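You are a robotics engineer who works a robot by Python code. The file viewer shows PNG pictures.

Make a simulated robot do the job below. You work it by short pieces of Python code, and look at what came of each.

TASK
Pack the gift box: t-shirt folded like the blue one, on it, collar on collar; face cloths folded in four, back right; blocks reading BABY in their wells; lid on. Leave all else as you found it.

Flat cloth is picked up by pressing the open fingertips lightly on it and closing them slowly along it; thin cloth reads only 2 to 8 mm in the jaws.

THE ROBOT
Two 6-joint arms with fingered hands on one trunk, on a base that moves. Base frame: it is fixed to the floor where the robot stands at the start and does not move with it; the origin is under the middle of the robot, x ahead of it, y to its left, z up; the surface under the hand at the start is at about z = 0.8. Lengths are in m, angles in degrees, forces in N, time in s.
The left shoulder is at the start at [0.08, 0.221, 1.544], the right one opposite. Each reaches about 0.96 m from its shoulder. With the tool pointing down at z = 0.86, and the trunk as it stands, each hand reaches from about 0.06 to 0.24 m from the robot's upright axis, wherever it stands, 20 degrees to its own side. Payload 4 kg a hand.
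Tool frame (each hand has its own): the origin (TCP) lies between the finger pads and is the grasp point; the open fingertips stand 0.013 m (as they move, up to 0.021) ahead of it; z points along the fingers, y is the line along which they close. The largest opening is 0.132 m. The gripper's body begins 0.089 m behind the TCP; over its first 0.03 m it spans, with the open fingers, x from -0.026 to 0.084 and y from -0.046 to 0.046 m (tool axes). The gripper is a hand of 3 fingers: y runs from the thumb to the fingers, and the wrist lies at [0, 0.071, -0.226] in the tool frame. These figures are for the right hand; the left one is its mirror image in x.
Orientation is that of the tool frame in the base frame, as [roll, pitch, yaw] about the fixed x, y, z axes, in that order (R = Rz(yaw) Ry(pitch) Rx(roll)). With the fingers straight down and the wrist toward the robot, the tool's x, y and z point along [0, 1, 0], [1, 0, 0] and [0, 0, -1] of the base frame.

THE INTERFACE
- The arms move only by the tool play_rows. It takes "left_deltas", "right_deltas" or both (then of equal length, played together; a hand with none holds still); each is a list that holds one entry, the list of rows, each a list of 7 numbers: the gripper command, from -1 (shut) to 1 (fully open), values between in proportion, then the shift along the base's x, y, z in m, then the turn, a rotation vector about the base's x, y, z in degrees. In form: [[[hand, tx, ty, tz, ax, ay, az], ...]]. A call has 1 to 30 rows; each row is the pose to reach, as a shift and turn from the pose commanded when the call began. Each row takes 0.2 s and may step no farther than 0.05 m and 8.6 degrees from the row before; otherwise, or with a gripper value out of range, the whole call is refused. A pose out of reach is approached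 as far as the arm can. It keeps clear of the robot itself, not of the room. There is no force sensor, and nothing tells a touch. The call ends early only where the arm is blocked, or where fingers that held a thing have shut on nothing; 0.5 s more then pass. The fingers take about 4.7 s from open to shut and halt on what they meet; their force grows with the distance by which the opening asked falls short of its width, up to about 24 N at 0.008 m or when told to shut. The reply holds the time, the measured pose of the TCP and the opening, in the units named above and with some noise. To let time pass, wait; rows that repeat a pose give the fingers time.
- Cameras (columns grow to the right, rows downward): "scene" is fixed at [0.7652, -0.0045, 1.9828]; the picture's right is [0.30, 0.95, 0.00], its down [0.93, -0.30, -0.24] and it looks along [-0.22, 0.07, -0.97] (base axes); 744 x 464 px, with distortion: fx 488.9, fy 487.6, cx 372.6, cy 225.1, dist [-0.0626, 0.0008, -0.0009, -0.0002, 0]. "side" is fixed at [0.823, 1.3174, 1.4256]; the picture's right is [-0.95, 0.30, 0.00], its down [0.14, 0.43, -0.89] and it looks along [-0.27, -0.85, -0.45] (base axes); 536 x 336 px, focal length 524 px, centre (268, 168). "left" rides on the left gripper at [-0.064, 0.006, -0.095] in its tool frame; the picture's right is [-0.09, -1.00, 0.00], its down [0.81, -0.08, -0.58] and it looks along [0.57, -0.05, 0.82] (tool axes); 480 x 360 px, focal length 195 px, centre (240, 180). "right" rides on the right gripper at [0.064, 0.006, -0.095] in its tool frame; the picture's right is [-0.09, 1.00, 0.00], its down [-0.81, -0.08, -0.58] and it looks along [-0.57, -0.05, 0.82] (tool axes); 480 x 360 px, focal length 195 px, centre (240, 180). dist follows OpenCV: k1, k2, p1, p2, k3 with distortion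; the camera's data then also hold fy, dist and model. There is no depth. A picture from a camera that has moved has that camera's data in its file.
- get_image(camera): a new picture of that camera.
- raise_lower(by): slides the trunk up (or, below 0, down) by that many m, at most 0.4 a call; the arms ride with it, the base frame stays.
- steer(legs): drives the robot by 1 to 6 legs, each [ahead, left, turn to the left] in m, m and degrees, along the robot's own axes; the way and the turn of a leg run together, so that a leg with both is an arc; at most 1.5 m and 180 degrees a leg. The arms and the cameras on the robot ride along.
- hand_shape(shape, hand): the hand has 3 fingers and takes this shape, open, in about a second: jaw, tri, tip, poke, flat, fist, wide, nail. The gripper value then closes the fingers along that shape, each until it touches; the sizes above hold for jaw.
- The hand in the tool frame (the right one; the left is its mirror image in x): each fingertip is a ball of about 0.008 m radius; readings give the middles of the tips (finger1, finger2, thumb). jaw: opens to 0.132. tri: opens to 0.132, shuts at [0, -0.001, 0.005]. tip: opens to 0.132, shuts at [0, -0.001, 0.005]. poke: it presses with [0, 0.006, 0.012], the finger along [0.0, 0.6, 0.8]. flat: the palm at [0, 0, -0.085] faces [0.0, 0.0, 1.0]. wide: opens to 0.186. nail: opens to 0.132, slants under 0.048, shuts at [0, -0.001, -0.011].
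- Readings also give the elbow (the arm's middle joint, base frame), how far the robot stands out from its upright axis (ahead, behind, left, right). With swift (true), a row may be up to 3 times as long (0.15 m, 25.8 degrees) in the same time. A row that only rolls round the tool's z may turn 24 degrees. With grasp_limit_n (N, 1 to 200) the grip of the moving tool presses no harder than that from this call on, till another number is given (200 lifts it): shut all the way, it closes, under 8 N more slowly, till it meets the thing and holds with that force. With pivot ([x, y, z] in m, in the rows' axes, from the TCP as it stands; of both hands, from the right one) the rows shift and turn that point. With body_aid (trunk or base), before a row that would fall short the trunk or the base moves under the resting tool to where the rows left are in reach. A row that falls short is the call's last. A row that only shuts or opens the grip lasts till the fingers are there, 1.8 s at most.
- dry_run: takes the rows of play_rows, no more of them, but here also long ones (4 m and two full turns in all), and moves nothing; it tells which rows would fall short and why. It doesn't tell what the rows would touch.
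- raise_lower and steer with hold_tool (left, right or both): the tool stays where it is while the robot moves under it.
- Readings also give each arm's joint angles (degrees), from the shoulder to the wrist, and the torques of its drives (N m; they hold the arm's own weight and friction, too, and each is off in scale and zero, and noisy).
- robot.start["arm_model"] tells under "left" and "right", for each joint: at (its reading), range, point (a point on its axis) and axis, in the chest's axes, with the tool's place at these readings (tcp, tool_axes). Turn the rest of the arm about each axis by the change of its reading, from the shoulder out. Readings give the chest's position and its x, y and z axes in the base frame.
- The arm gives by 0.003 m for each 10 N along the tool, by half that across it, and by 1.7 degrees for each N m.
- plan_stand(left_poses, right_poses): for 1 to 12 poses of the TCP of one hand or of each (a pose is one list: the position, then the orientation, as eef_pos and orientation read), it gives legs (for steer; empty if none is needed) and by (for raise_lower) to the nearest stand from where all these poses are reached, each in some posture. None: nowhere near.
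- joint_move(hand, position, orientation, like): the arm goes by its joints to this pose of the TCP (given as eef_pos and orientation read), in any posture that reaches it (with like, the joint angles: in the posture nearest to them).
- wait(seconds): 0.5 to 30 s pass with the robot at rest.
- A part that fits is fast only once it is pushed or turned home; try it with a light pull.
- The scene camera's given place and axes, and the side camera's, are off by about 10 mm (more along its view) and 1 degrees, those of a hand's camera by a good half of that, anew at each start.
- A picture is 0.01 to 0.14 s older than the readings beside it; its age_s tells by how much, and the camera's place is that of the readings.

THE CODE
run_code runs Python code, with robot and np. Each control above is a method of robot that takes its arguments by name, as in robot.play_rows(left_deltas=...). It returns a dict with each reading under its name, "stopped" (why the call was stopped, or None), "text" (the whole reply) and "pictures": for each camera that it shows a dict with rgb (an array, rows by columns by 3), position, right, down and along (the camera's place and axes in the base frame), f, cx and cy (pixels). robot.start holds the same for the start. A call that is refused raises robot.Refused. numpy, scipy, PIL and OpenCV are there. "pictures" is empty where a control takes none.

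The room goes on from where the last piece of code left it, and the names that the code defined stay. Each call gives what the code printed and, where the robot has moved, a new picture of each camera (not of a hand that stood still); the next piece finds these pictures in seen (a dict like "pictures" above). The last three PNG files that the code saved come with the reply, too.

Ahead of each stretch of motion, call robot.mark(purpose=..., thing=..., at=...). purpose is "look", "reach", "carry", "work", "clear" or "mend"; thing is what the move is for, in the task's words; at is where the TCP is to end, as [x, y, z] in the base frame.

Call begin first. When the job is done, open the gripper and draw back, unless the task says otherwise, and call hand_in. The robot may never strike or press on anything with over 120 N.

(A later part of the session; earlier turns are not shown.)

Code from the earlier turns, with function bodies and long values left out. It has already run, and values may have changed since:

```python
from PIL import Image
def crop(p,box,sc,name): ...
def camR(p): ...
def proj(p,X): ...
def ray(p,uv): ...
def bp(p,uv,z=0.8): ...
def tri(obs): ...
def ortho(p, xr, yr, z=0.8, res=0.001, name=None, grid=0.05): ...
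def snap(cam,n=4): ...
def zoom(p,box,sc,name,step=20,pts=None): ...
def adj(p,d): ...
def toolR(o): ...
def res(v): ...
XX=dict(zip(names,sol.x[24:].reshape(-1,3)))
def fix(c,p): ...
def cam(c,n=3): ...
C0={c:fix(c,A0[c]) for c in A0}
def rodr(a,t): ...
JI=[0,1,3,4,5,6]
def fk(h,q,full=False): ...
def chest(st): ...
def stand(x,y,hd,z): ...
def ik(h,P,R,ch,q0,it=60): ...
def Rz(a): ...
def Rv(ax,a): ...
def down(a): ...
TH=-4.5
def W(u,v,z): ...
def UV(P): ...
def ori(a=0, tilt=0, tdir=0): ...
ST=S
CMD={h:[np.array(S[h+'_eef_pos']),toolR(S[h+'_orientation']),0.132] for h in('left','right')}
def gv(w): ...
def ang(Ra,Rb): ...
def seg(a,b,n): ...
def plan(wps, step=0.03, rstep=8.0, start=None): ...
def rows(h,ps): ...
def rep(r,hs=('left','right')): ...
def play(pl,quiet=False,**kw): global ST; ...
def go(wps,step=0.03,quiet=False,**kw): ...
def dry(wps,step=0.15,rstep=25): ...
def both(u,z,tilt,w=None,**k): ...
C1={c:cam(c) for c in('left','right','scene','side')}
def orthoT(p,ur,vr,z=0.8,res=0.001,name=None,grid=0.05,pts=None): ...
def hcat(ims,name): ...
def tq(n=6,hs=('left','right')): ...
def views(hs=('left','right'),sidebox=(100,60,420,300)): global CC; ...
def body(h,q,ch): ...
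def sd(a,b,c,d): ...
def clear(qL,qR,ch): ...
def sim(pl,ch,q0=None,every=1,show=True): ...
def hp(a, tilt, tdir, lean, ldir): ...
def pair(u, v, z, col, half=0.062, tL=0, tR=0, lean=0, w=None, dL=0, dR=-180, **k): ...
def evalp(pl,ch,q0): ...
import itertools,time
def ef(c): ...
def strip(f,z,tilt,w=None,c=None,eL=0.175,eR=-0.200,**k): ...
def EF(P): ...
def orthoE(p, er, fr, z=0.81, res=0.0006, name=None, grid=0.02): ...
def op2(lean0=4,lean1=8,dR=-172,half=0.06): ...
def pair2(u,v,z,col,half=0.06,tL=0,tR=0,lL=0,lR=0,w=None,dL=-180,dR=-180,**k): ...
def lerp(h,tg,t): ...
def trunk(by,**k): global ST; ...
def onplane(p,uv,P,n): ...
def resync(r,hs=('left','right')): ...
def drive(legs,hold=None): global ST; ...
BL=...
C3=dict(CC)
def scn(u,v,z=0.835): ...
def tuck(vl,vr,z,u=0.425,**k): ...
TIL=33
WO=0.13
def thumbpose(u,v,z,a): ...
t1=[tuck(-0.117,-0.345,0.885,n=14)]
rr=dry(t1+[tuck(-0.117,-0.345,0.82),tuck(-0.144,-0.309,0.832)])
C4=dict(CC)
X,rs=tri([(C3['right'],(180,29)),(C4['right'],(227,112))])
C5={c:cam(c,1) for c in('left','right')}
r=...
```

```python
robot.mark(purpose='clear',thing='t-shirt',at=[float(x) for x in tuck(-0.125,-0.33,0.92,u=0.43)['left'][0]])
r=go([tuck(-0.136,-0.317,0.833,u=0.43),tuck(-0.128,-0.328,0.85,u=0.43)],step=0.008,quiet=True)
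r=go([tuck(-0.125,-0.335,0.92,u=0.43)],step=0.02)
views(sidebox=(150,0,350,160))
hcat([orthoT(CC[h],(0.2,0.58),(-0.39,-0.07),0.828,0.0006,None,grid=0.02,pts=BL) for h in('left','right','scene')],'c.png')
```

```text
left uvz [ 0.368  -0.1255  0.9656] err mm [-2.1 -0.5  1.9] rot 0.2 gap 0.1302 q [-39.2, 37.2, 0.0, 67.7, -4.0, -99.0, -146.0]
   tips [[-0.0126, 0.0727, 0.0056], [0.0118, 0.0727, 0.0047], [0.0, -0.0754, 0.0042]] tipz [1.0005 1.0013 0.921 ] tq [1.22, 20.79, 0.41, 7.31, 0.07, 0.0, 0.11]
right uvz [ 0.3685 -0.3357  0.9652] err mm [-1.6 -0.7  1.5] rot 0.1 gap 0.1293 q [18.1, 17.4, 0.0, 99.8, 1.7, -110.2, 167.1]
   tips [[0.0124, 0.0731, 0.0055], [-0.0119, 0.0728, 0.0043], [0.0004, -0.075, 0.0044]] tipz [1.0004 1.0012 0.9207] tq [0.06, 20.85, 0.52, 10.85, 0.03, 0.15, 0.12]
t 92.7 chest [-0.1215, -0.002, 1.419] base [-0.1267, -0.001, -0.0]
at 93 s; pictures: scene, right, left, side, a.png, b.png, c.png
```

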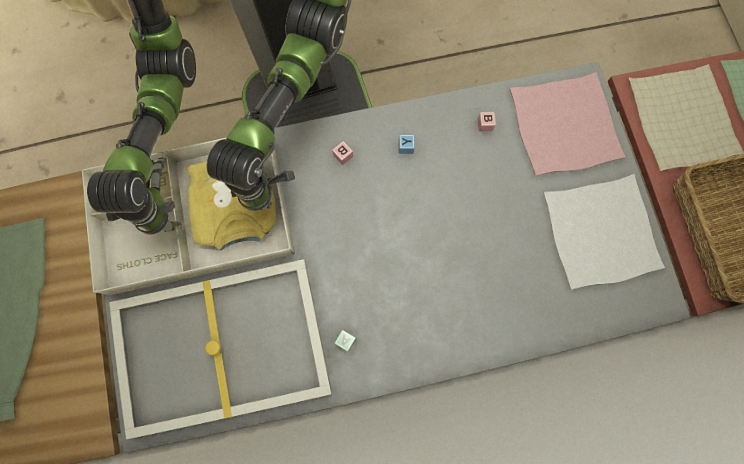

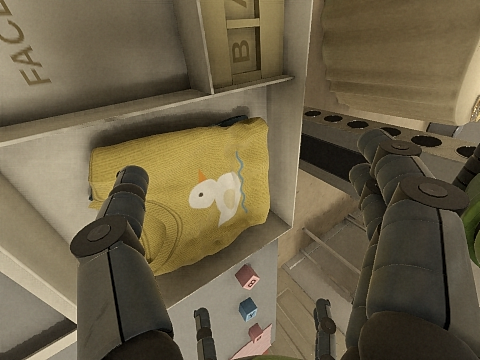

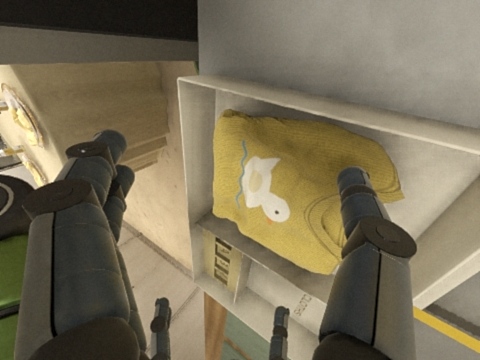

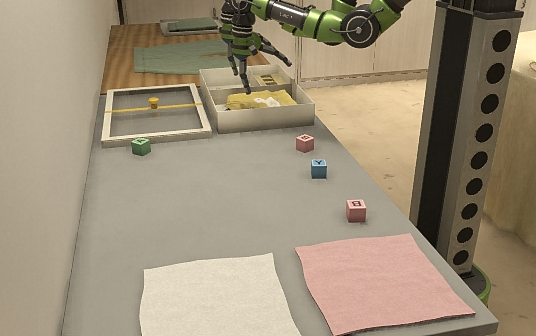

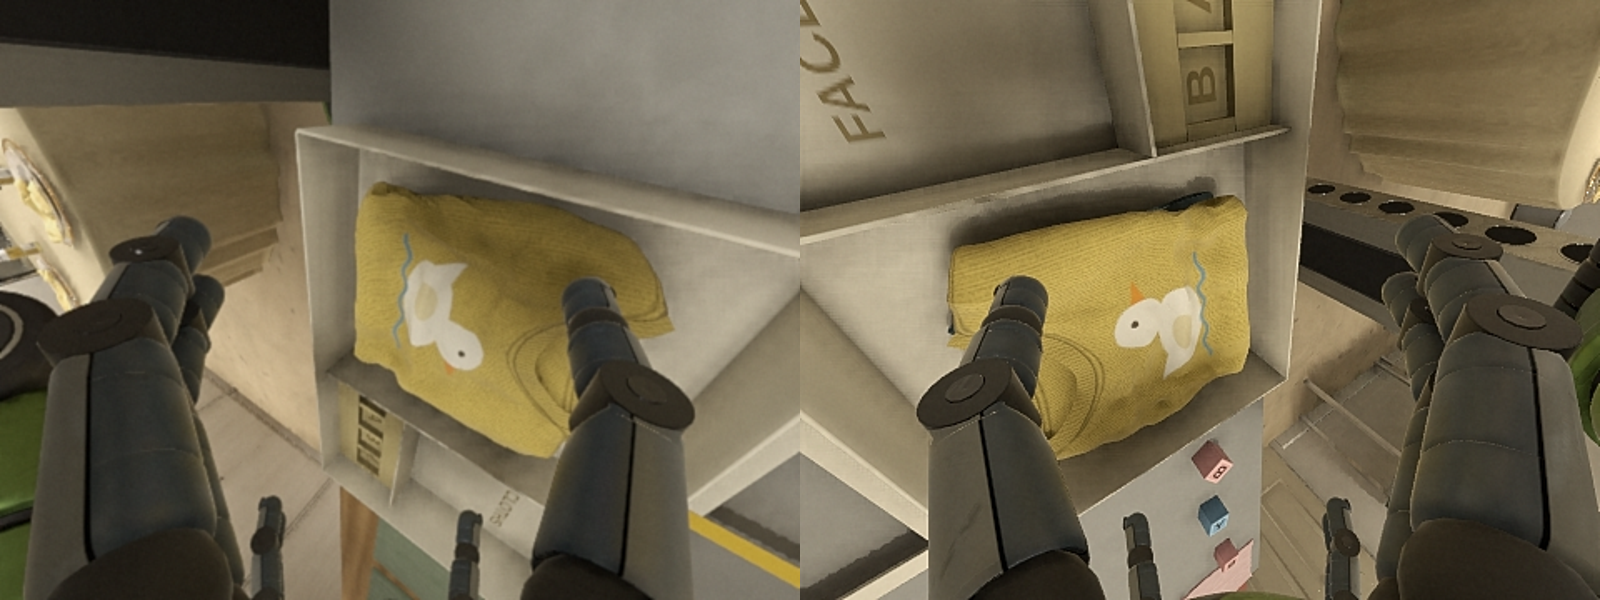

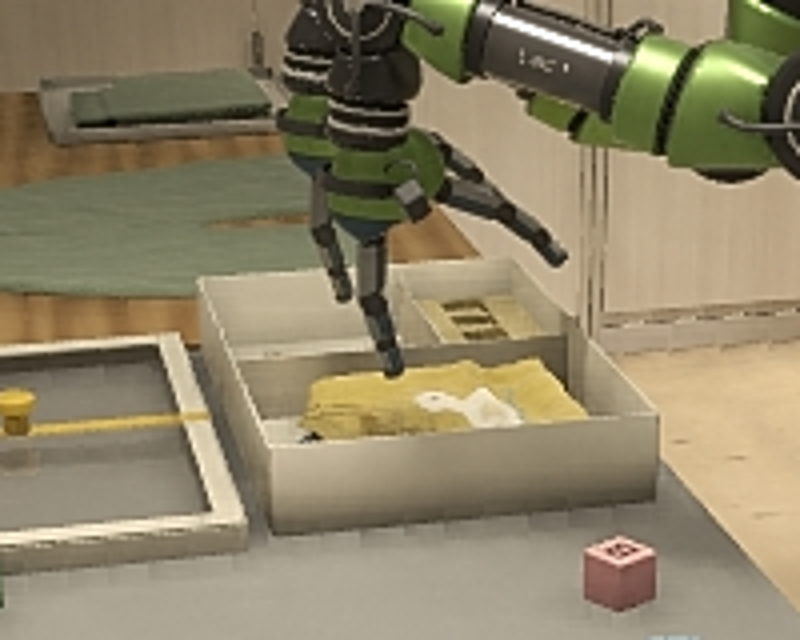

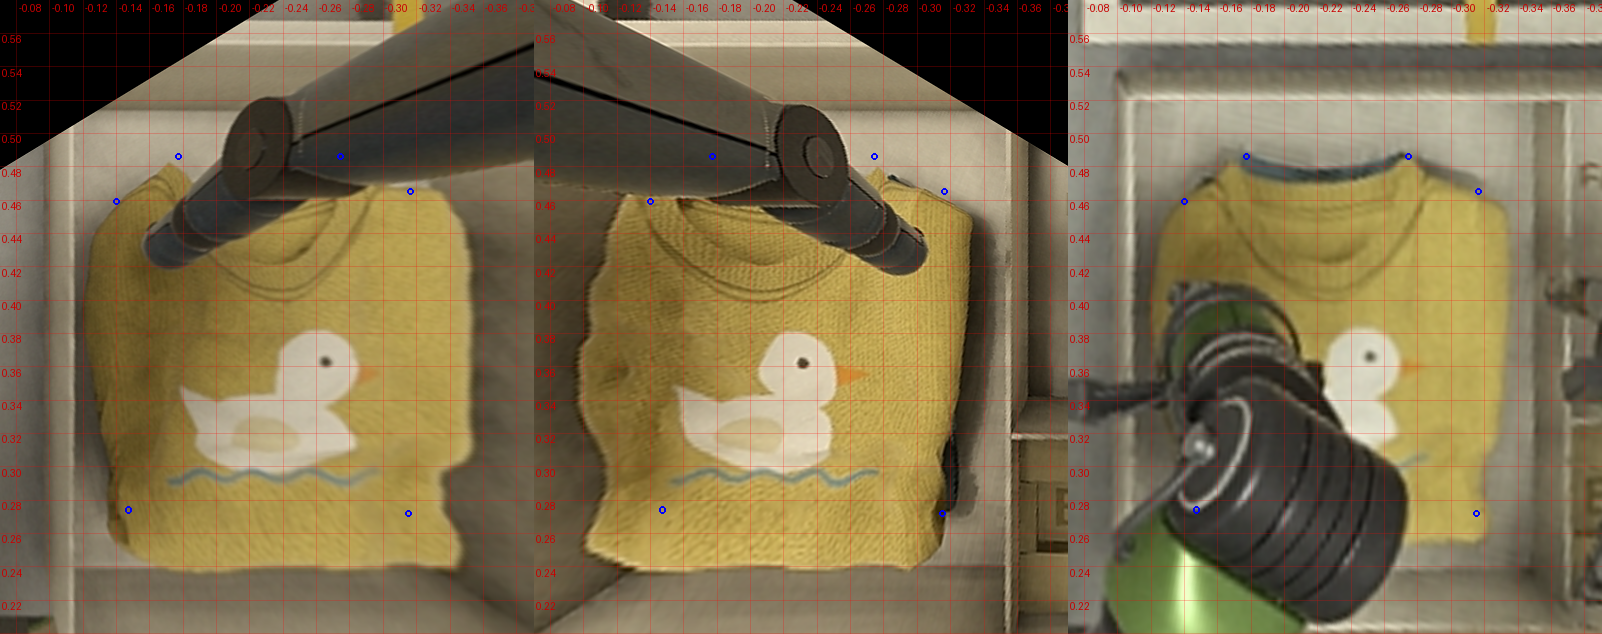

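```python
def thumbpose(u,v,z,a):
    R=ori(a,TIL,180);return (W(u,v,z)-R@[0,-0.074,0.004],R,WO)
def tuck(vl,vr,z,u=0.425,aR=-180,**k): return dict(left=thumbpose(u,vl,z,-180),right=thumbpose(u,vr,z,aR),**k)
uu=0.415
t2=[tuck(-0.116,-0.346,0.875,u=uu),tuck(-0.116,-0.346,0.817,u=uu)]
t3=[tuck(-0.128,-0.329,0.819,u=uu),tuck(-0.142,-0.312,0.828,u=uu,aR=-177),tuck(-0.166,-0.288,0.833,u=uu,aR=-174)]
sim(plan(t2+t3,0.03,12),chest(ST),every=2)
rr=dry(t2+t3)
```

```text
0  l [-39, 36, 66, -4, -96, -146] e0.000 dq3 r [19, 16, 97, 2, -106, 166] e0.000 dq4 (np.float64(0.085), 3, 3)
2  l [-39, 34, 60, -4, -89, -146] e0.000 dq5 r [20, 13, 92, 2, -99, 165] e0.000 dq5 (np.float64(0.095), 3, 3)
4  l [-40, 36, 52, -4, -83, -144] e0.000 dq2 r [17, 12, 89, 1, -95, 167] e0.000 dq2 (np.float64(0.066), 3, 3)
6  l [-43, 41, 46, -4, -81, -141] e0.000 dq5 r [14, 12, 92, 5, -98, 166] e0.000 dq2 (np.float64(0.003), 3, 3)
worst 0.0 clear (np.float64(0.003), 3, 3)
5 every row is in reach
left fingertips at the last pose, as now bent (base frame): [[0.276, -0.177, 0.914], [0.274, -0.2, 0.914], [0.399, -0.198, 0.834]]
right fingertips at the last pose, as now bent (base frame): [[0.265, -0.338, 0.913], [0.265, -0.314, 0.914], [0.389, -0.32, 0.834]]
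at 93 s; pictures: scene, side
```

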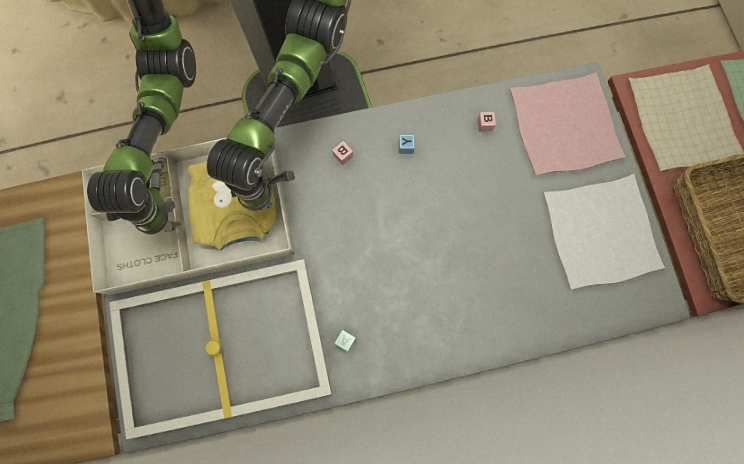

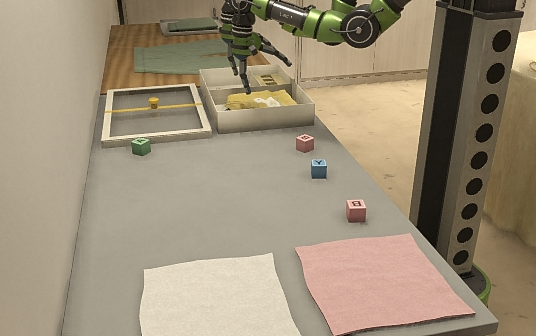

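```python
def tuck(vl,vr,z,u=0.415,aR=-180,lean=0,**k):
    RL=hp(-180,TIL,180,lean,-90);RR=hp(aR,TIL,180,lean,90)
    return dict(left=(W(u,vl,z)-RL@[0,-0.074,0.004],RL,WO),right=(W(u,vr,z)-RR@[0,-0.074,0.004],RR,WO),**k)
t2=[tuck(-0.116,-0.346,0.875),tuck(-0.116,-0.346,0.817)]
t3=[tuck(-0.128,-0.329,0.819),tuck(-0.142,-0.312,0.828,aR=-177,lean=2),tuck(-0.166,-0.288,0.833,aR=-173,lean=5)]
t4=[tuck(-0.146,-0.308,0.838,aR=-176,lean=2),tuck(-0.13,-0.326,0.85)]
sim(plan(t2+t3,0.03,12),chest(ST),show=False)
robot.mark(purpose='work',thing='t-shirt (tuck the shoulders in to the width of the blue one)',at=[float(x) for x in t3[-1]['left'][0]])
r=go(t2,step=0.016,quiet=True)
if not r['stopped']:
    r=go(t3,step=0.008)
    views(sidebox=(150,0,350,160))
```

```text
worst 0.0 clear (np.float64(0.052), 3, 3)
left uvz [ 0.3533 -0.1626  0.8782] err mm [-1.8 -0.4  1.7] rot 0.2 gap 0.1293 q [-41.4, 36.5, 0.0, 54.2, -0.4, -82.1, -142.6]
   tips [[-0.0126, 0.0727, 0.0056], [0.0118, 0.0727, 0.0047], [0.0009, -0.0747, 0.0051]] tipz [0.9119 0.9147 0.8335] tq [0.8, 20.81, 0.09, 7.79, 0.2, 0.18, 0.21]
right uvz [ 0.3536 -0.3015  0.877 ] err mm [-1.9 -0.7  1.6] rot 0.4 gap 0.1293 q [17.6, 11.8, 0.0, 92.0, 10.5, -99.1, 163.4]
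   tips [[0.0124, 0.0731, 0.0055], [-0.0119, 0.0728, 0.0043], [0.0004, -0.075, 0.0044]] tipz [0.9094 0.9139 0.8334] tq [0.78, 18.55, 0.63, 10.69, 0.32, 0.1, 0.19]
t 97.1 chest [-0.1217, -0.0021, 1.419] base [-0.1267, -0.001, -0.0]
at 97 s; pictures: scene, right, left, side, a.png, b.png
```

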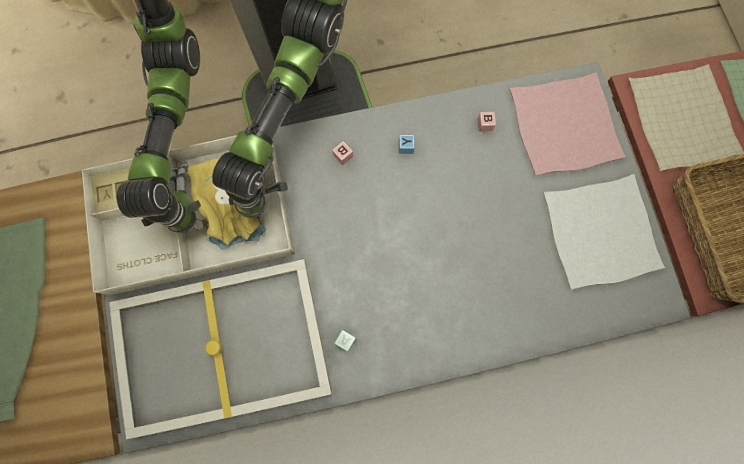

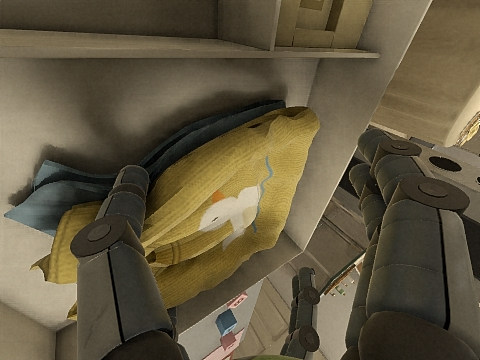

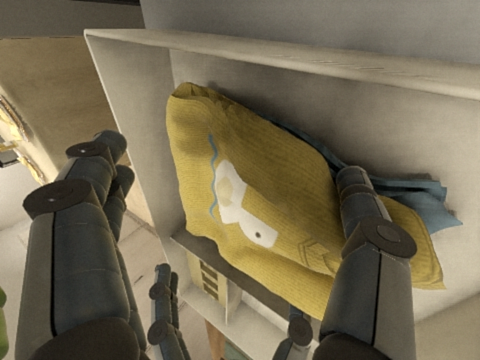

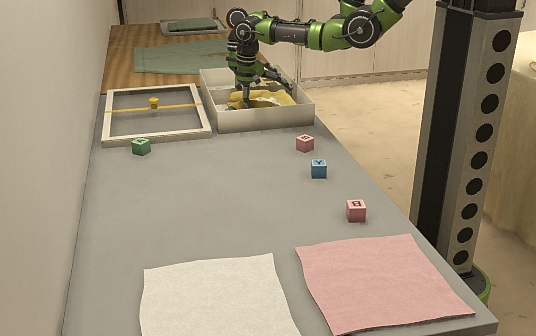

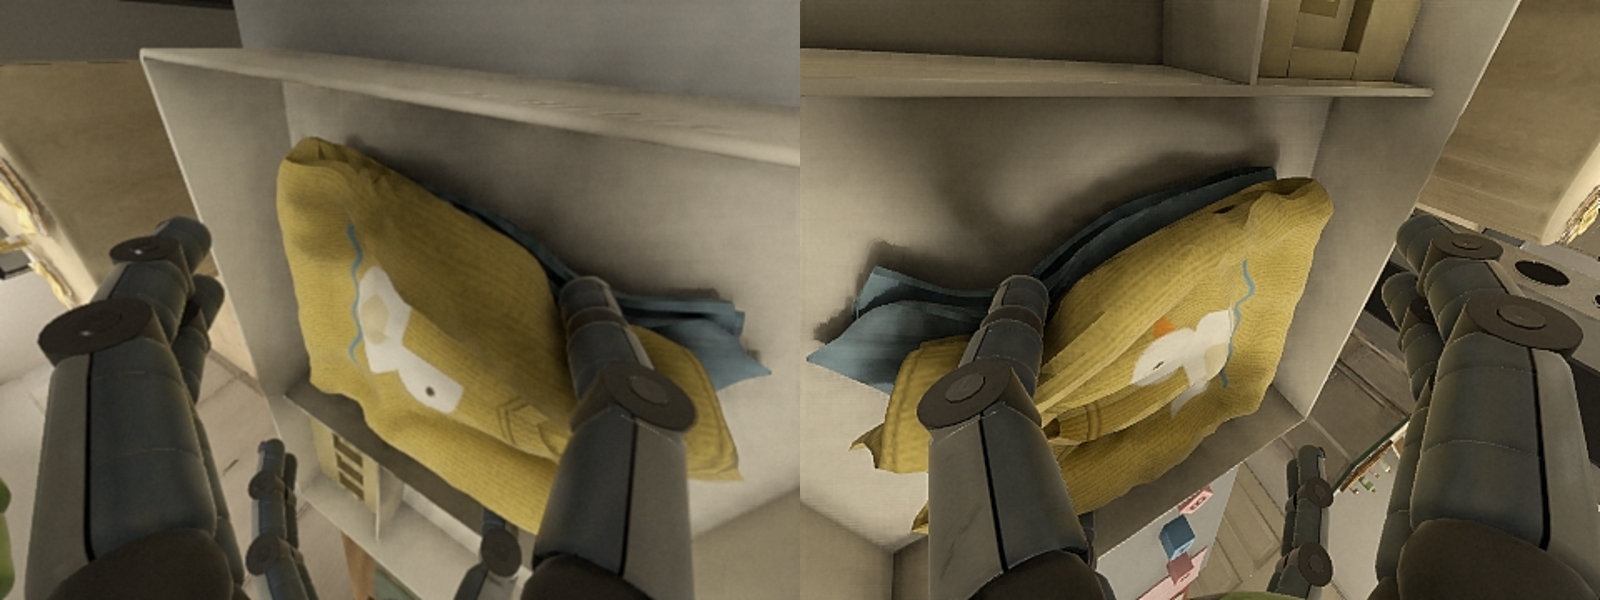

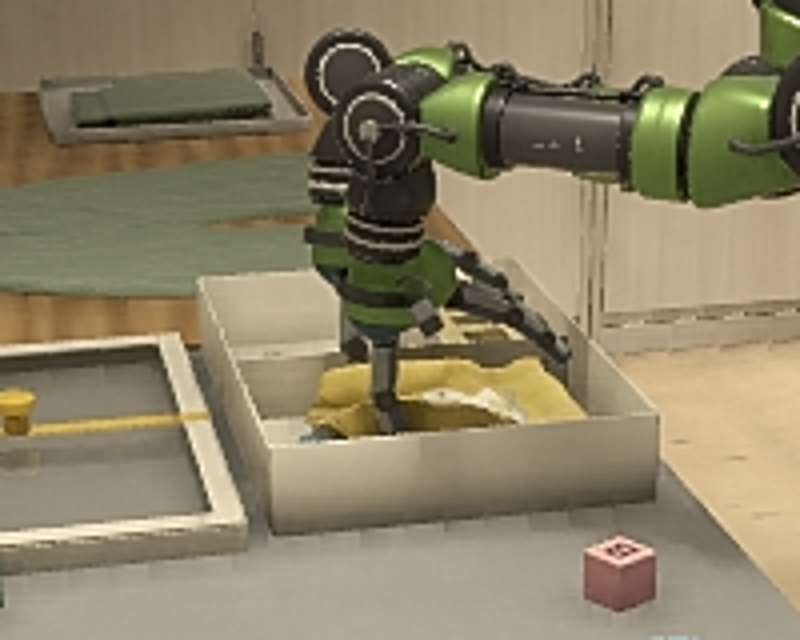

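```python
print(ST['clock'],[(h,UV(CMD[h][0])) for h in CMD])
robot.mark(purpose='clear',thing='t-shirt',at=[float(x) for x in tuck(-0.125,-0.335,0.92)['left'][0]])
r=go([tuck(-0.142,-0.312,0.829,aR=-177,lean=2),tuck(-0.126,-0.331,0.828),tuck(-0.119,-0.342,0.845)],step=0.008,quiet=True)
r=go([tuck(-0.122,-0.34,0.92)],step=0.02)
views(sidebox=(150,0,350,160))
hcat([orthoT(CC[h],(0.2,0.58),(-0.39,-0.07),0.828,0.0006,None,grid=0.02,pts=BL) for h in('left','right','scene')],'c.png')
```

```text
97.1 [('left', array([ 0.3551, -0.1622,  0.8765])), ('right', array([ 0.3556, -0.3008,  0.8754]))]
left uvz [ 0.3532 -0.1224  0.9658] err mm [-1.9 -0.4  2.1] rot 0.4 gap 0.1302 q [-39.7, 34.9, 0.0, 71.8, -4.0, -101.0, -145.4]
   tips [[-0.0126, 0.0727, 0.0056], [0.0118, 0.0727, 0.0047], [0.0001, -0.0747, 0.0028]] tipz [1.001  1.0018 0.9224] tq [1.34, 20.98, -0.31, 7.5, 0.03, -0.28, 0.07]
right uvz [ 0.3535 -0.3402  0.9648] err mm [-1.6 -0.2  1.1] rot 0.3 gap 0.1293 q [19.1, 15.5, 0.0, 102.5, 1.9, -111.0, 165.9]
   tips [[0.0124, 0.0731, 0.0055], [-0.0119, 0.0728, 0.0043], [0.0004, -0.075, 0.0044]] tipz [1.     1.0008 0.9203] tq [0.44, 19.78, 0.67, 10.6, 0.03, 0.19, 0.12]
t 101.3 chest [-0.1216, -0.002, 1.419] base [-0.1267, -0.001, -0.0]
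at 101 s; pictures: scene, right, left, side, a.png, b.png, c.png
```

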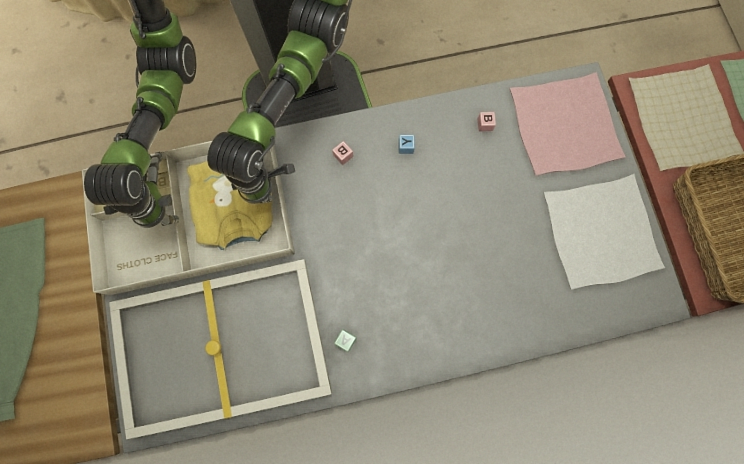

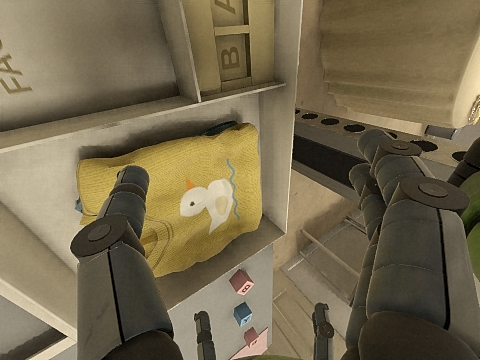

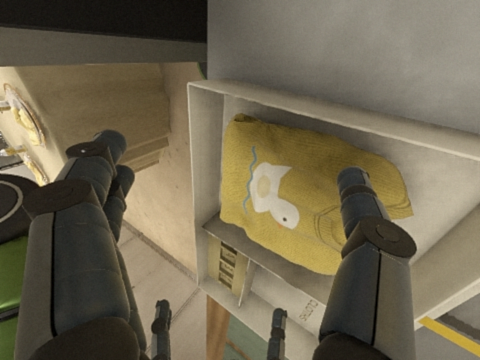

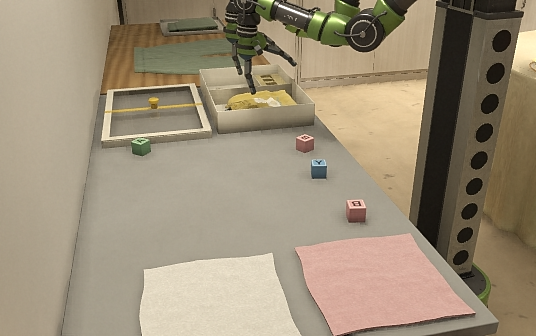

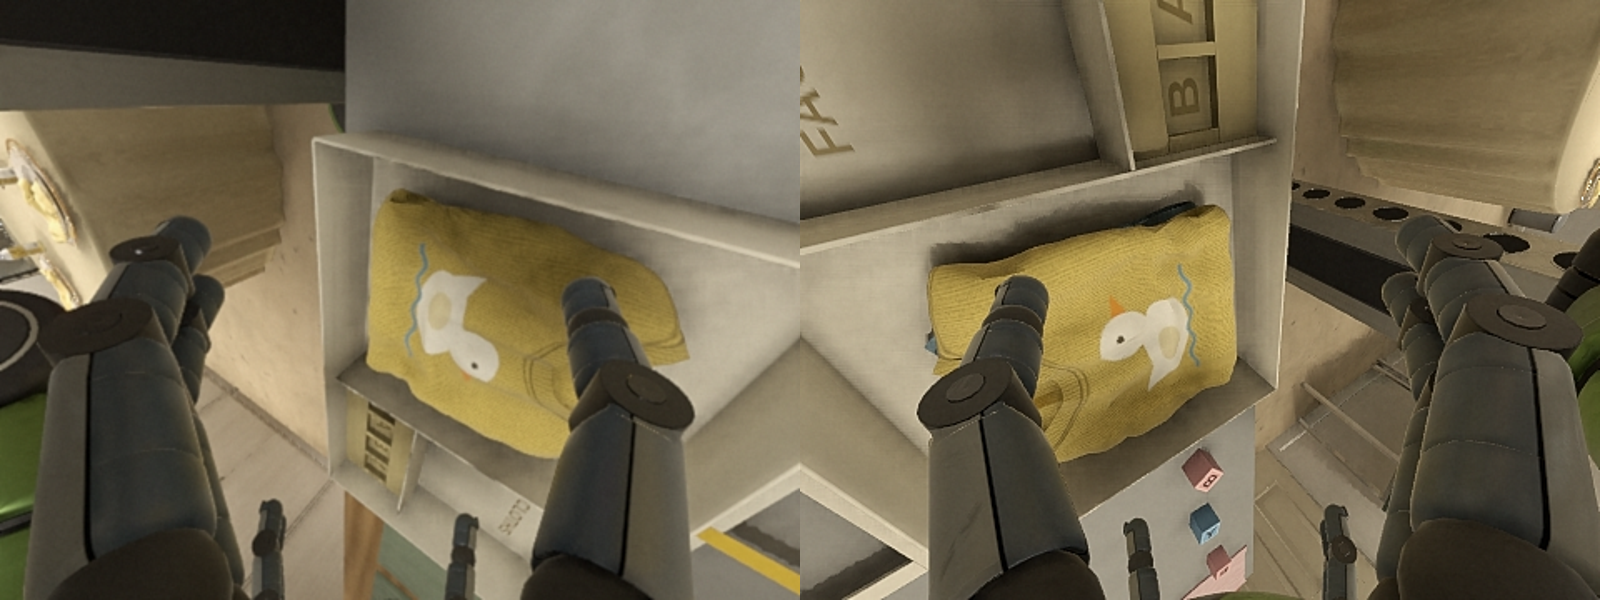

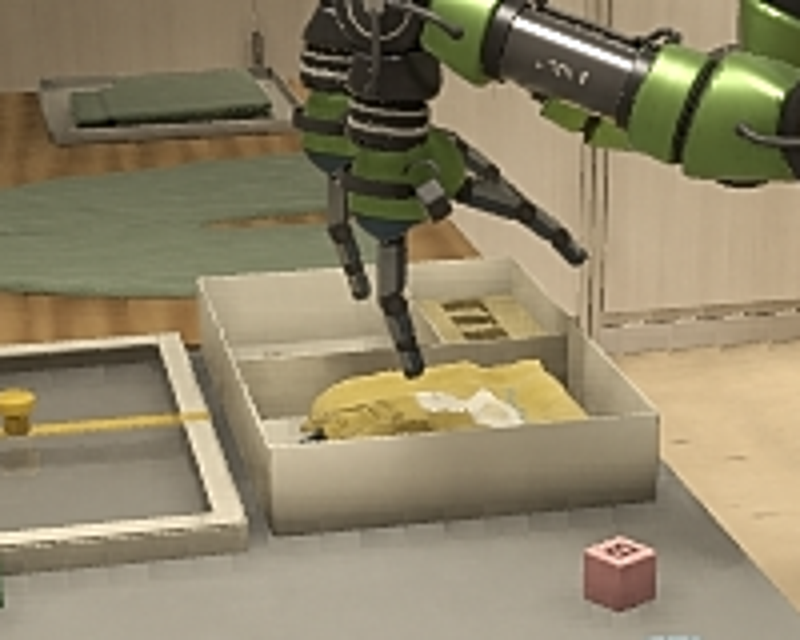

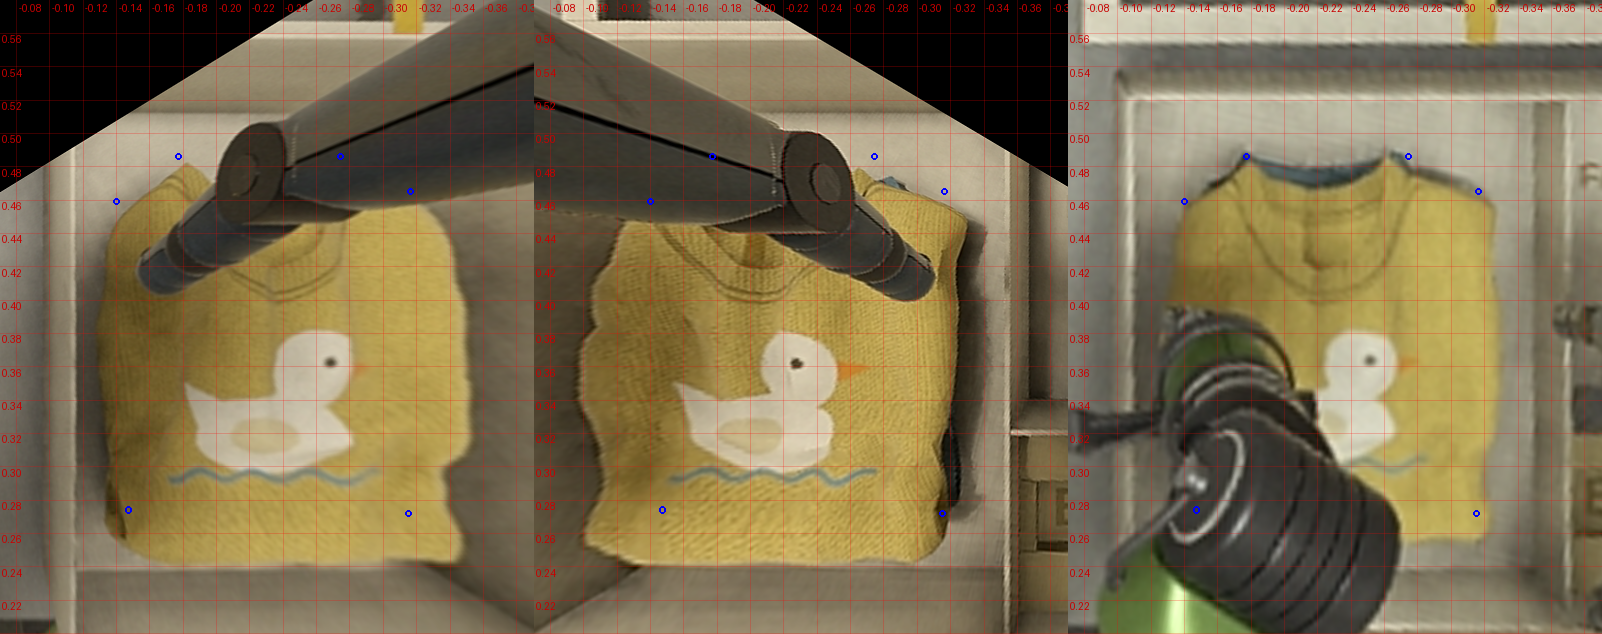

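```python
s=cam('scene',6);C6={'scene':s}
orthoT(s,(0.15,0.85),(0.40,1.15),0.805,0.0007,'a.png',grid=0.05)
print({k:UV(XX[k]).round(4).tolist() for k in('pNR','pFR','pFL','pNL','wNR','wFR','wNL')},UV(bp(s,(664.5,267),0.805)))
def standT(u,v,z): p=W(u,v,0);return stand(p[0],p[1],TH,z)
def two(u,z,vc=0.662,half=0.095,tilt=0,w=None,aL=-180,aR=-172,tdir=0,**k):
    return dict(left=(W(u,vc+half,z),ori(aL,tilt,tdir),w),right=(W(u,vc-half,z),ori(aR,tilt,tdir),w),**k)
for bv,aR,zc in itertools.product((0.74,0.80,0.86),(-172,-165),(1.36,1.30,1.24)):
    w0=two(0.645,0.812,aR=aR,w=0);st={h:list(w0[h]) for h in('left','right')}
    pl=plan([w0,two(0.645,0.93,aR=aR),two(0.50,0.825,aR=aR,tilt=20)],0.05,12,start=st)
    print(bv,aR,zc,np.round(evalp(pl,standT(-0.10,bv,zc),{'left':[-20,50,0,50,-10,-60,-160],'right':[0,50,0,50,10,-60,160]}),3),len(pl['left']))
```

```text
{'pNR': [0.2188, 0.5425, 0.8051], 'pFR': [0.4705, 0.535, 0.8054], 'pFL': [0.4736, 0.7821, 0.8056], 'pNL': [0.2236, 0.7892, 0.8053], 'wNR': [0.5175, 0.5418, 0.8056], 'wFR': [0.7684, 0.5348, 0.8056], 'wNL': [0.522, 0.7894, 0.8053]} [0.7721 0.7834 0.805 ]
0.74 -172 1.36 [0.014 9.    0.    0.   ] 8
0.74 -172 1.3 [0.018 9.    0.    0.   ] 8
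0.74 -172 1.24 [0.021 9.    0.    0.   ] 8
0.74 -165 1.36 [0.    0.07  4.198 8.   ] 8
0.74 -165 1.3 [0.   0.07 3.01 8.  ] 8
0.74 -165 1.24 [0.    0.07  2.005 8.   ] 8
0.8 -172 1.36 [  1.402   0.068 -13.      1.   ] 8
0.8 -172 1.3 [0.    0.062 1.105 8.   ] 8
0.8 -172 1.24 [0.    0.062 0.269 8.   ] 8
0.8 -165 1.36 [  1.402   0.077 -13.      1.   ] 8
0.8 -165 1.3 [0.    0.071 8.244 8.   ] 8
0.8 -165 1.24 [0.    0.07  6.773 8.   ] 8
0.86 -172 1.36 [0.029 9.    5.    0.   ] 8
0.86 -172 1.3 [ 1.439  0.069 -5.204  1.   ] 8
0.86 -172 1.24 [0.    0.063 5.144 8.   ] 8
0.86 -165 1.36 [0.029 9.    5.    0.   ] 8
0.86 -165 1.3 [ 1.439  0.078 -5.204  1.   ] 8
0.86 -165 1.24 [ 0.     0.072 11.646  8.   ] 8
at 101 s; pictures: a.png
```

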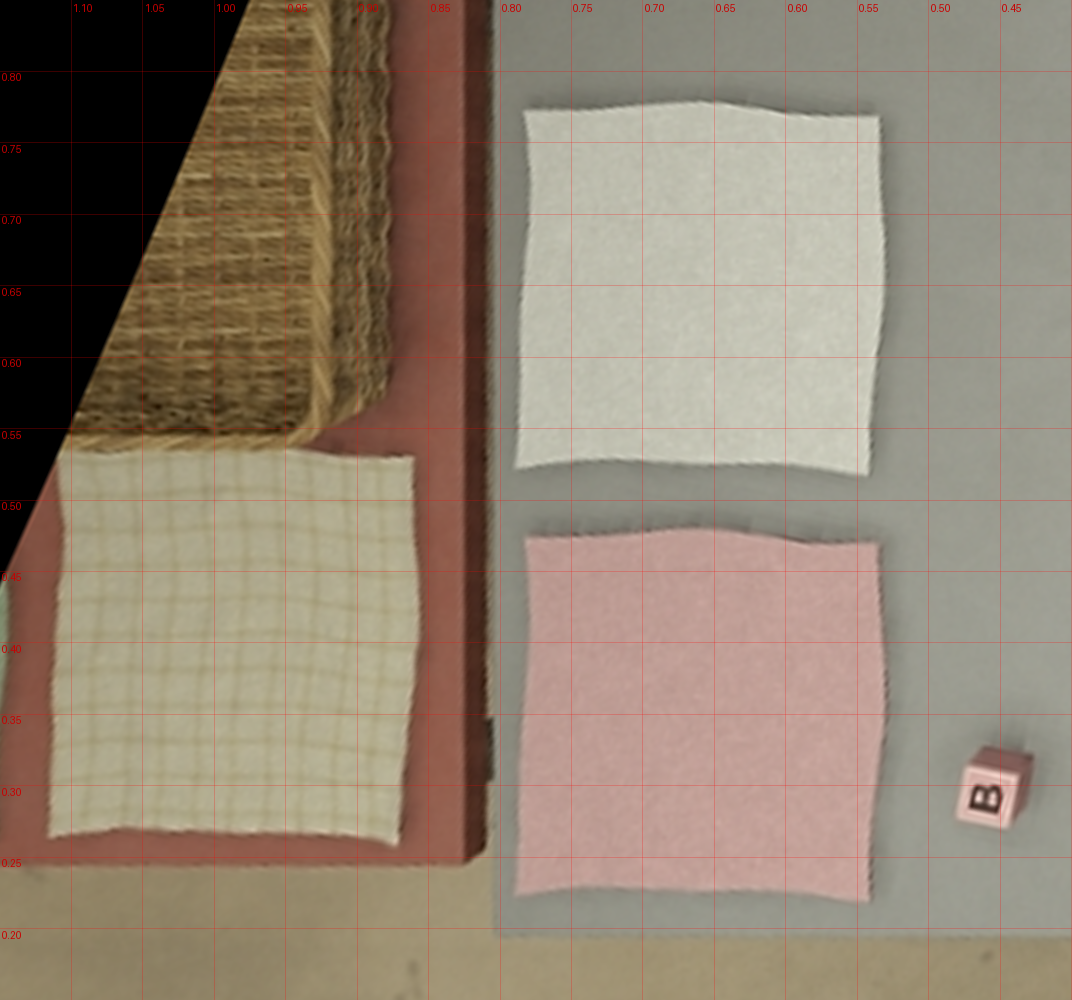

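```python
zoom(s,(600,50,744,330),4,'a.png',step=10)
zoom(C0['left'],(120,290,340,360),6,'b.png',step=10)
zoom(C1['left'],(100,290,340,360),6,'c.png',step=10)
for o in([(s,(628.5,77)),(C0['left'],(310,334))],[(s,(660,170)),(C0['left'],(219,327)),(C1['left'],(178,336))]):
    X,rs=tri(o);print(UV(X),rs)
```

```text
[0.256  0.8755 0.8014] [array([-0., -0.]), array([-0.1, -0. ])]
[0.5298 0.8656 0.8004] [array([0.4, 0.4]), array([ 1., -0.]), array([-0.8, -0. ])]
at 101 s; pictures: a.png, b.png, c.png
```

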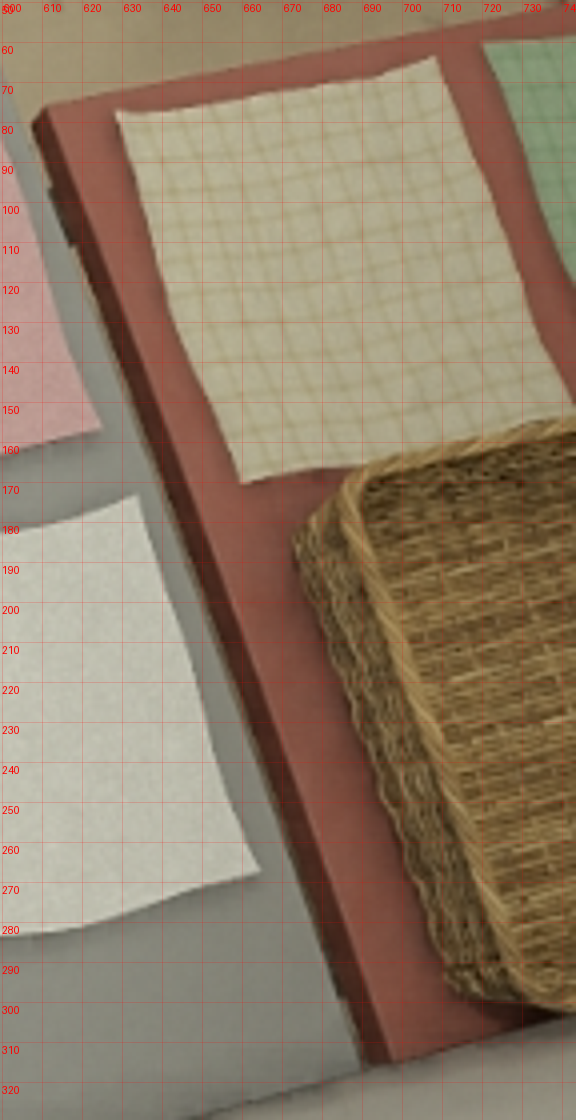

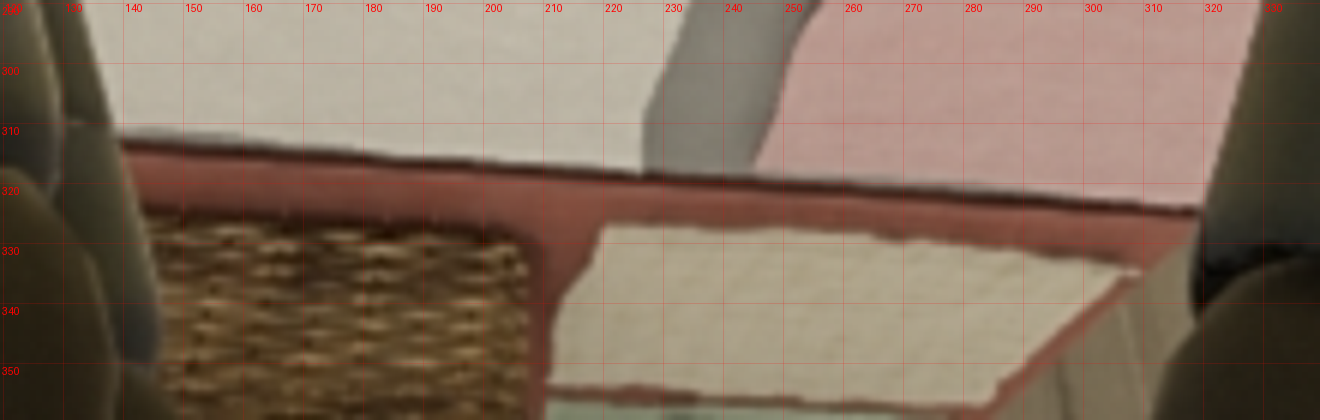

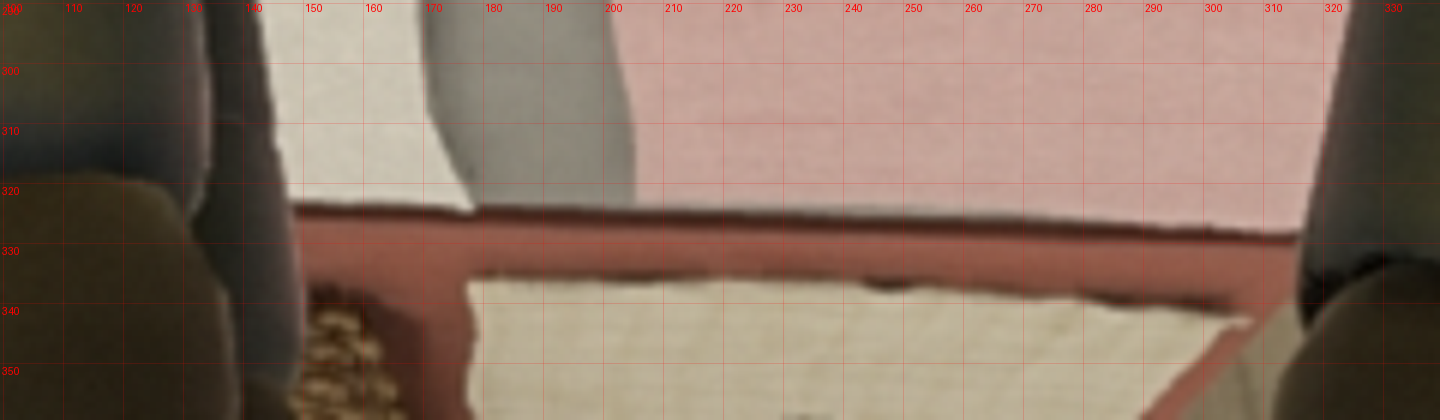

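```python
def two(u,z,vc=0.661,half=0.088,tilt=0,w=None,aL=-180,aR=-169,tdir=0,**k):
    return dict(left=(W(u,vc+half,z),hp(aL,tilt,tdir,0,0),w),right=(W(u,vc-half,z),hp(aR,tilt,tdir,0,0),w),**k)
def opA(uc,u0,uf):
    return [two(uc,0.85,w=0.045),two(uc,0.812),two(uc,0.86),two(u0,0.935),two(u0,0.90),two(uf,0.825,tilt=20),two(uf-0.03,0.86,tilt=15)]
for bu,bv,zc in((-0.10,0.78,1.33),(-0.10,0.78,1.30)):
    ch=standT(bu,bv,zc)
    w=opA(0.351,0.44,0.30)+opA(0.650,0.68,0.53);st={h:list(w[0][h]) for h in('left','right')}
    pl=plan(w,0.08,12,start=st)
    q={'left':np.array([-30,10,0,110,-10,-80,-160.]),'right':np.array([0,0,0,120,10,-80,160.])}
    for i in range(len(pl['left'])):
        s_=''
        for h in pl:
            q[h],e=ik(h,pl[h][i][0],pl[h][i][1],ch,q[h]);el=ch[0]+ch[1]@fk(h,q[h],True)[2][2]
            s_+=' %s %s e%.3f el%s'%(h[0],np.round(q[h][JI]).astype(int).tolist(),e,UV(el).round(2).tolist())
        print(i,s_,clear(q['left'],q['right'],ch)[0])
```

```text
0  l [-40, 4, 112, -24, -84, -145] e0.000 el[0.03, 0.96, 0.96] r [0, -9, 126, 7, -78, 170] e0.000 el[-0.04, 0.56, 0.95] 0.054
1  l [-40, 3, 107, -25, -78, -142] e0.000 el[0.02, 0.96, 0.96] r [0, -11, 121, 7, -71, 170] e0.000 el[-0.05, 0.56, 0.95] 0.055
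2  l [-40, 5, 113, -24, -85, -145] e0.000 el[0.03, 0.95, 0.96] r [0, -8, 127, 7, -79, 171] e0.000 el[-0.04, 0.56, 0.95] 0.054
3  l [-36, 12, 110, -22, -88, -150] e0.000 el[0.07, 0.93, 0.97] r [0, 1, 124, 7, -86, 171] e0.000 el[0.03, 0.56, 0.96] 0.053
4  l [-33, 20, 106, -20, -91, -154] e0.000 el[0.12, 0.91, 0.99] r [0, 10, 120, 7, -91, 172] e0.000 el[0.09, 0.56, 0.97] 0.052
5  l [-33, 17, 103, -20, -86, -152] e0.000 el[0.11, 0.92, 0.98] r [0, 7, 117, 7, -85, 171] e0.000 el[0.07, 0.56, 0.96] 0.052
6  l [-42, 2, 114, -32, -77, -142] e0.000 el[0.02, 0.96, 0.96] r [-1, -12, 128, 7, -67, 169] e0.000 el[-0.06, 0.56, 0.96] 0.055
7  l [-55, -11, 117, -49, -70, -123] e0.000 el[-0.04, 1.03, 0.95] r [-1, -32, 132, 10, -41, 165] e0.000 el[-0.19, 0.55, 0.99] 0.06
8  l [-57, -10, 124, -44, -80, -129] e0.000 el[-0.04, 1.02, 0.95] r [-1, -33, 140, 8, -53, 167] e0.000 el[-0.19, 0.55, 1.0] 0.058
9  l [-45, -2, 117, -35, -76, -139] e0.000 el[-0.0, 0.98, 0.95] r [-1, -18, 131, 7, -62, 168] e0.000 el[-0.1, 0.56, 0.96] 0.055
10  l [-37, 8, 106, -28, -73, -145] e0.000 el[0.05, 0.94, 0.96] r [0, -4, 120, 7, -67, 169] e0.000 el[-0.01, 0.56, 0.95] 0.054
11  l [-31, 19, 92, -23, -70, -150] e0.000 el[0.12, 0.92, 0.99] r [0, 9, 105, 7, -69, 169] e0.000 el[0.08, 0.56, 0.97] 0.053
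12  l [-26, 31, 72, -19, -65, -152] e0.000 el[0.19, 0.9, 1.03] r [0, 22, 87, 7, -67, 169] e0.000 el[0.16, 0.56, 1.0] 0.052
13  l [-23, 48, 42, -18, -54, -152] e0.000 el[0.26, 0.88, 1.11] r [0, 37, 63, 8, -61, 168] e0.000 el[0.24, 0.56, 1.05] 0.053
14  l [-23, 51, 31, -20, -46, -148] e0.000 el[0.27, 0.88, 1.12] r [0, 37, 57, 8, -55, 167] e0.000 el[0.24, 0.56, 1.05] 0.053
15  l [-23, 48, 44, -17, -56, -152] e0.000 el[0.26, 0.88, 1.11] r [0, 37, 64, 8, -62, 168] e0.000 el[0.24, 0.56, 1.05] 0.052
16  l [-22, 52, 44, -16, -59, -154] e0.000 el[0.28, 0.88, 1.13] r [0, 41, 64, 8, -66, 169] e0.000 el[0.26, 0.56, 1.07] 0.052
17  l [-22, 56, 42, -16, -61, -155] e0.000 el[0.29, 0.88, 1.15] r [0, 45, 63, 7, -68, 169] e0.000 el[0.27, 0.56, 1.09] 0.052
18  l [-22, 56, 35, -17, -55, -153] e0.000 el[0.29, 0.88, 1.15] r [0, 44, 59, 8, -64, 168] e0.000 el[0.27, 0.56, 1.09] 0.052
19  l [-24, 39, 63, -20, -59, -152] e0.000 el[0.22, 0.89, 1.06] r [0, 29, 79, 8, -62, 168] e0.000 el[0.2, 0.56, 1.02] 0.053
20  l [-28, 26, 78, -26, -57, -147] e0.000 el[0.16, 0.91, 1.01] r [0, 16, 92, 8, -56, 167] e0.000 el[0.12, 0.56, 0.98] 0.053
21  l [-32, 15, 87, -35, -52, -139] e0.000 el[0.09, 0.93, 0.98] r [0, 4, 101, 9, -46, 165] e0.000 el[0.05, 0.56, 0.96] 0.055
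22  l [-32, 15, 96, -29, -63, -146] e0.000 el[0.09, 0.93, 0.98] r [0, 4, 109, 8, -59, 168] e0.000 el[0.05, 0.56, 0.96] 0.054
0  l [-40, 6, 115, -24, -88, -147] e0.000 el[0.04, 0.95, 0.93] r [0, -7, 130, 7, -83, 171] e0.000 el[-0.03, 0.56, 0.92] 0.053
1  l [-40, 4, 111, -25, -83, -144] e0.000 el[0.03, 0.96, 0.93] r [0, -9, 125, 7, -76, 170] e0.000 el[-0.04, 0.56, 0.92] 0.054
2  l [-40, 7, 116, -24, -90, -147] e0.000 el[0.04, 0.95, 0.93] r [0, -6, 131, 7, -85, 171] e0.000 el[-0.02, 0.56, 0.92] 0.053
3  l [-36, 14, 113, -22, -93, -152] e0.000 el[0.09, 0.92, 0.95] r [0, 4, 127, 7, -91, 172] e0.000 el[0.04, 0.56, 0.93] 0.052
4  l [-33, 22, 108, -20, -95, -156] e0.000 el[0.13, 0.9, 0.97] r [0, 13, 122, 7, -96, 172] e0.003 el[0.1, 0.56, 0.94] 0.052
5  l [-33, 19, 106, -20, -90, -154] e0.000 el[0.12, 0.91, 0.96] r [0, 10, 120, 7, -90, 172] e0.000 el[0.08, 0.56, 0.94] 0.052
6  l [-42, 4, 117, -31, -81, -145] e0.000 el[0.03, 0.96, 0.93] r [-1, -10, 132, 7, -72, 170] e0.000 el[-0.05, 0.56, 0.92] 0.054
7  l [-55, -10, 121, -48, -74, -127] e0.000 el[-0.03, 1.02, 0.92] r [-1, -31, 137, 9, -46, 166] e0.000 el[-0.18, 0.55, 0.96] 0.059
8  l [-57, -9, 128, -44, -84, -133] e0.000 el[-0.03, 1.01, 0.92] r [-1, -32, 145, 7, -59, 168] e0.000 el[-0.19, 0.55, 0.96] 0.057
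9  l [-45, 0, 120, -35, -80, -142] e0.000 el[0.01, 0.97, 0.93] r [-1, -16, 135, 7, -68, 169] e0.000 el[-0.09, 0.56, 0.93] 0.055
10  l [-37, 10, 109, -27, -78, -148] e0.000 el[0.06, 0.94, 0.94] r [0, -2, 123, 7, -73, 170] e0.000 el[0.01, 0.56, 0.92] 0.053
11  l [-31, 20, 95, -22, -74, -151] e0.000 el[0.12, 0.91, 0.96] r [0, 11, 108, 7, -74, 170] e0.000 el[0.09, 0.56, 0.94] 0.053
12  l [-26, 32, 76, -19, -69, -154] e0.000 el[0.19, 0.9, 1.0] r [0, 23, 90, 7, -71, 169] e0.000 el[0.16, 0.56, 0.97] 0.052
13  l [-23, 48, 48, -17, -59, -154] e0.000 el[0.26, 0.88, 1.08] r [0, 38, 67, 8, -65, 169] e0.000 el[0.24, 0.56, 1.03] 0.052
14  l [-23, 49, 40, -18, -53, -151] e0.000 el[0.26, 0.88, 1.08] r [0, 37, 62, 8, -59, 168] e0.000 el[0.24, 0.56, 1.02] 0.053
15  l [-23, 48, 50, -16, -61, -154] e0.000 el[0.26, 0.88, 1.08] r [0, 38, 68, 8, -67, 169] e0.000 el[0.24, 0.56, 1.03] 0.052
16  l [-22, 52, 48, -16, -63, -156] e0.000 el[0.28, 0.88, 1.1] r [0, 42, 67, 7, -70, 169] e0.000 el[0.26, 0.56, 1.05] 0.052
17  l [-22, 57, 46, -15, -65, -157] e0.000 el[0.29, 0.88, 1.12] r [0, 46, 65, 7, -72, 170] e0.000 el[0.28, 0.56, 1.07] 0.052
18  l [-22, 56, 41, -16, -60, -155] e0.000 el[0.29, 0.88, 1.12] r [0, 45, 62, 7, -68, 169] e0.000 el[0.27, 0.56, 1.06] 0.052
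19  l [-24, 39, 67, -20, -63, -154] e0.000 el[0.22, 0.89, 1.03] r [0, 30, 82, 7, -66, 169] e0.000 el[0.2, 0.56, 1.0] 0.052
20  l [-28, 27, 81, -25, -61, -150] e0.000 el[0.16, 0.9, 0.98] r [0, 18, 95, 8, -60, 168] e0.000 el[0.13, 0.56, 0.95] 0.053
21  l [-32, 16, 91, -33, -56, -143] e0.000 el[0.1, 0.93, 0.95] r [0, 5, 105, 9, -51, 166] e0.000 el[0.05, 0.56, 0.93] 0.055
22  l [-32, 16, 99, -28, -67, -148] e0.000 el[0.1, 0.92, 0.95] r [0, 6, 113, 7, -64, 168] e0.000 el[0.06, 0.56, 0.93] 0.053
at 101 s; pictures: none, as the robot has not moved
```

```python
robot.mark(purpose='reach',thing='pink face cloth',at=[float(x) for x in W(0.351,0.749,0.812)])
r=drive([[0.057,0.774,-4.5]])
print(UV(np.r_[r['robot x, y, heading'][:2],0]))
```

```text
left uvz [0.3755 0.5964 0.9657] err mm [-1.4 -1.2  2. ] rot 0.4 gap 0.1302 q [-39.7, 34.9, 0.0, 71.7, -4.0, -101.0, -145.4]
   tips [[-0.0126, 0.0727, 0.0056], [0.0118, 0.0727, 0.0047], [0.0001, -0.0747, 0.0028]] tipz [1.0009 1.0017 0.9223] tq [0.77, 20.7, -0.47, 7.74, 0.0, 0.04, 0.17]
right uvz [0.3539 0.3793 0.9652] err mm [-2.  -1.3  1.5] rot 0.2 gap 0.1293 q [19.1, 15.5, 0.0, 102.5, 1.9, -111.1, 165.9]
   tips [[0.0124, 0.0731, 0.0055], [-0.0119, 0.0728, 0.0043], [0.0004, -0.075, 0.0044]] tipz [1.0005 1.0014 0.9206] tq [0.79, 19.89, 0.72, 10.65, 0.03, 0.34, 0.07]
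t 106.0 chest [-0.0266, 0.7576, 1.419] base [-0.0322, 0.7592, -5.5]
[-0.0917  0.7543  0.    ]
at 106 s; pictures: scene, right, left, side
```

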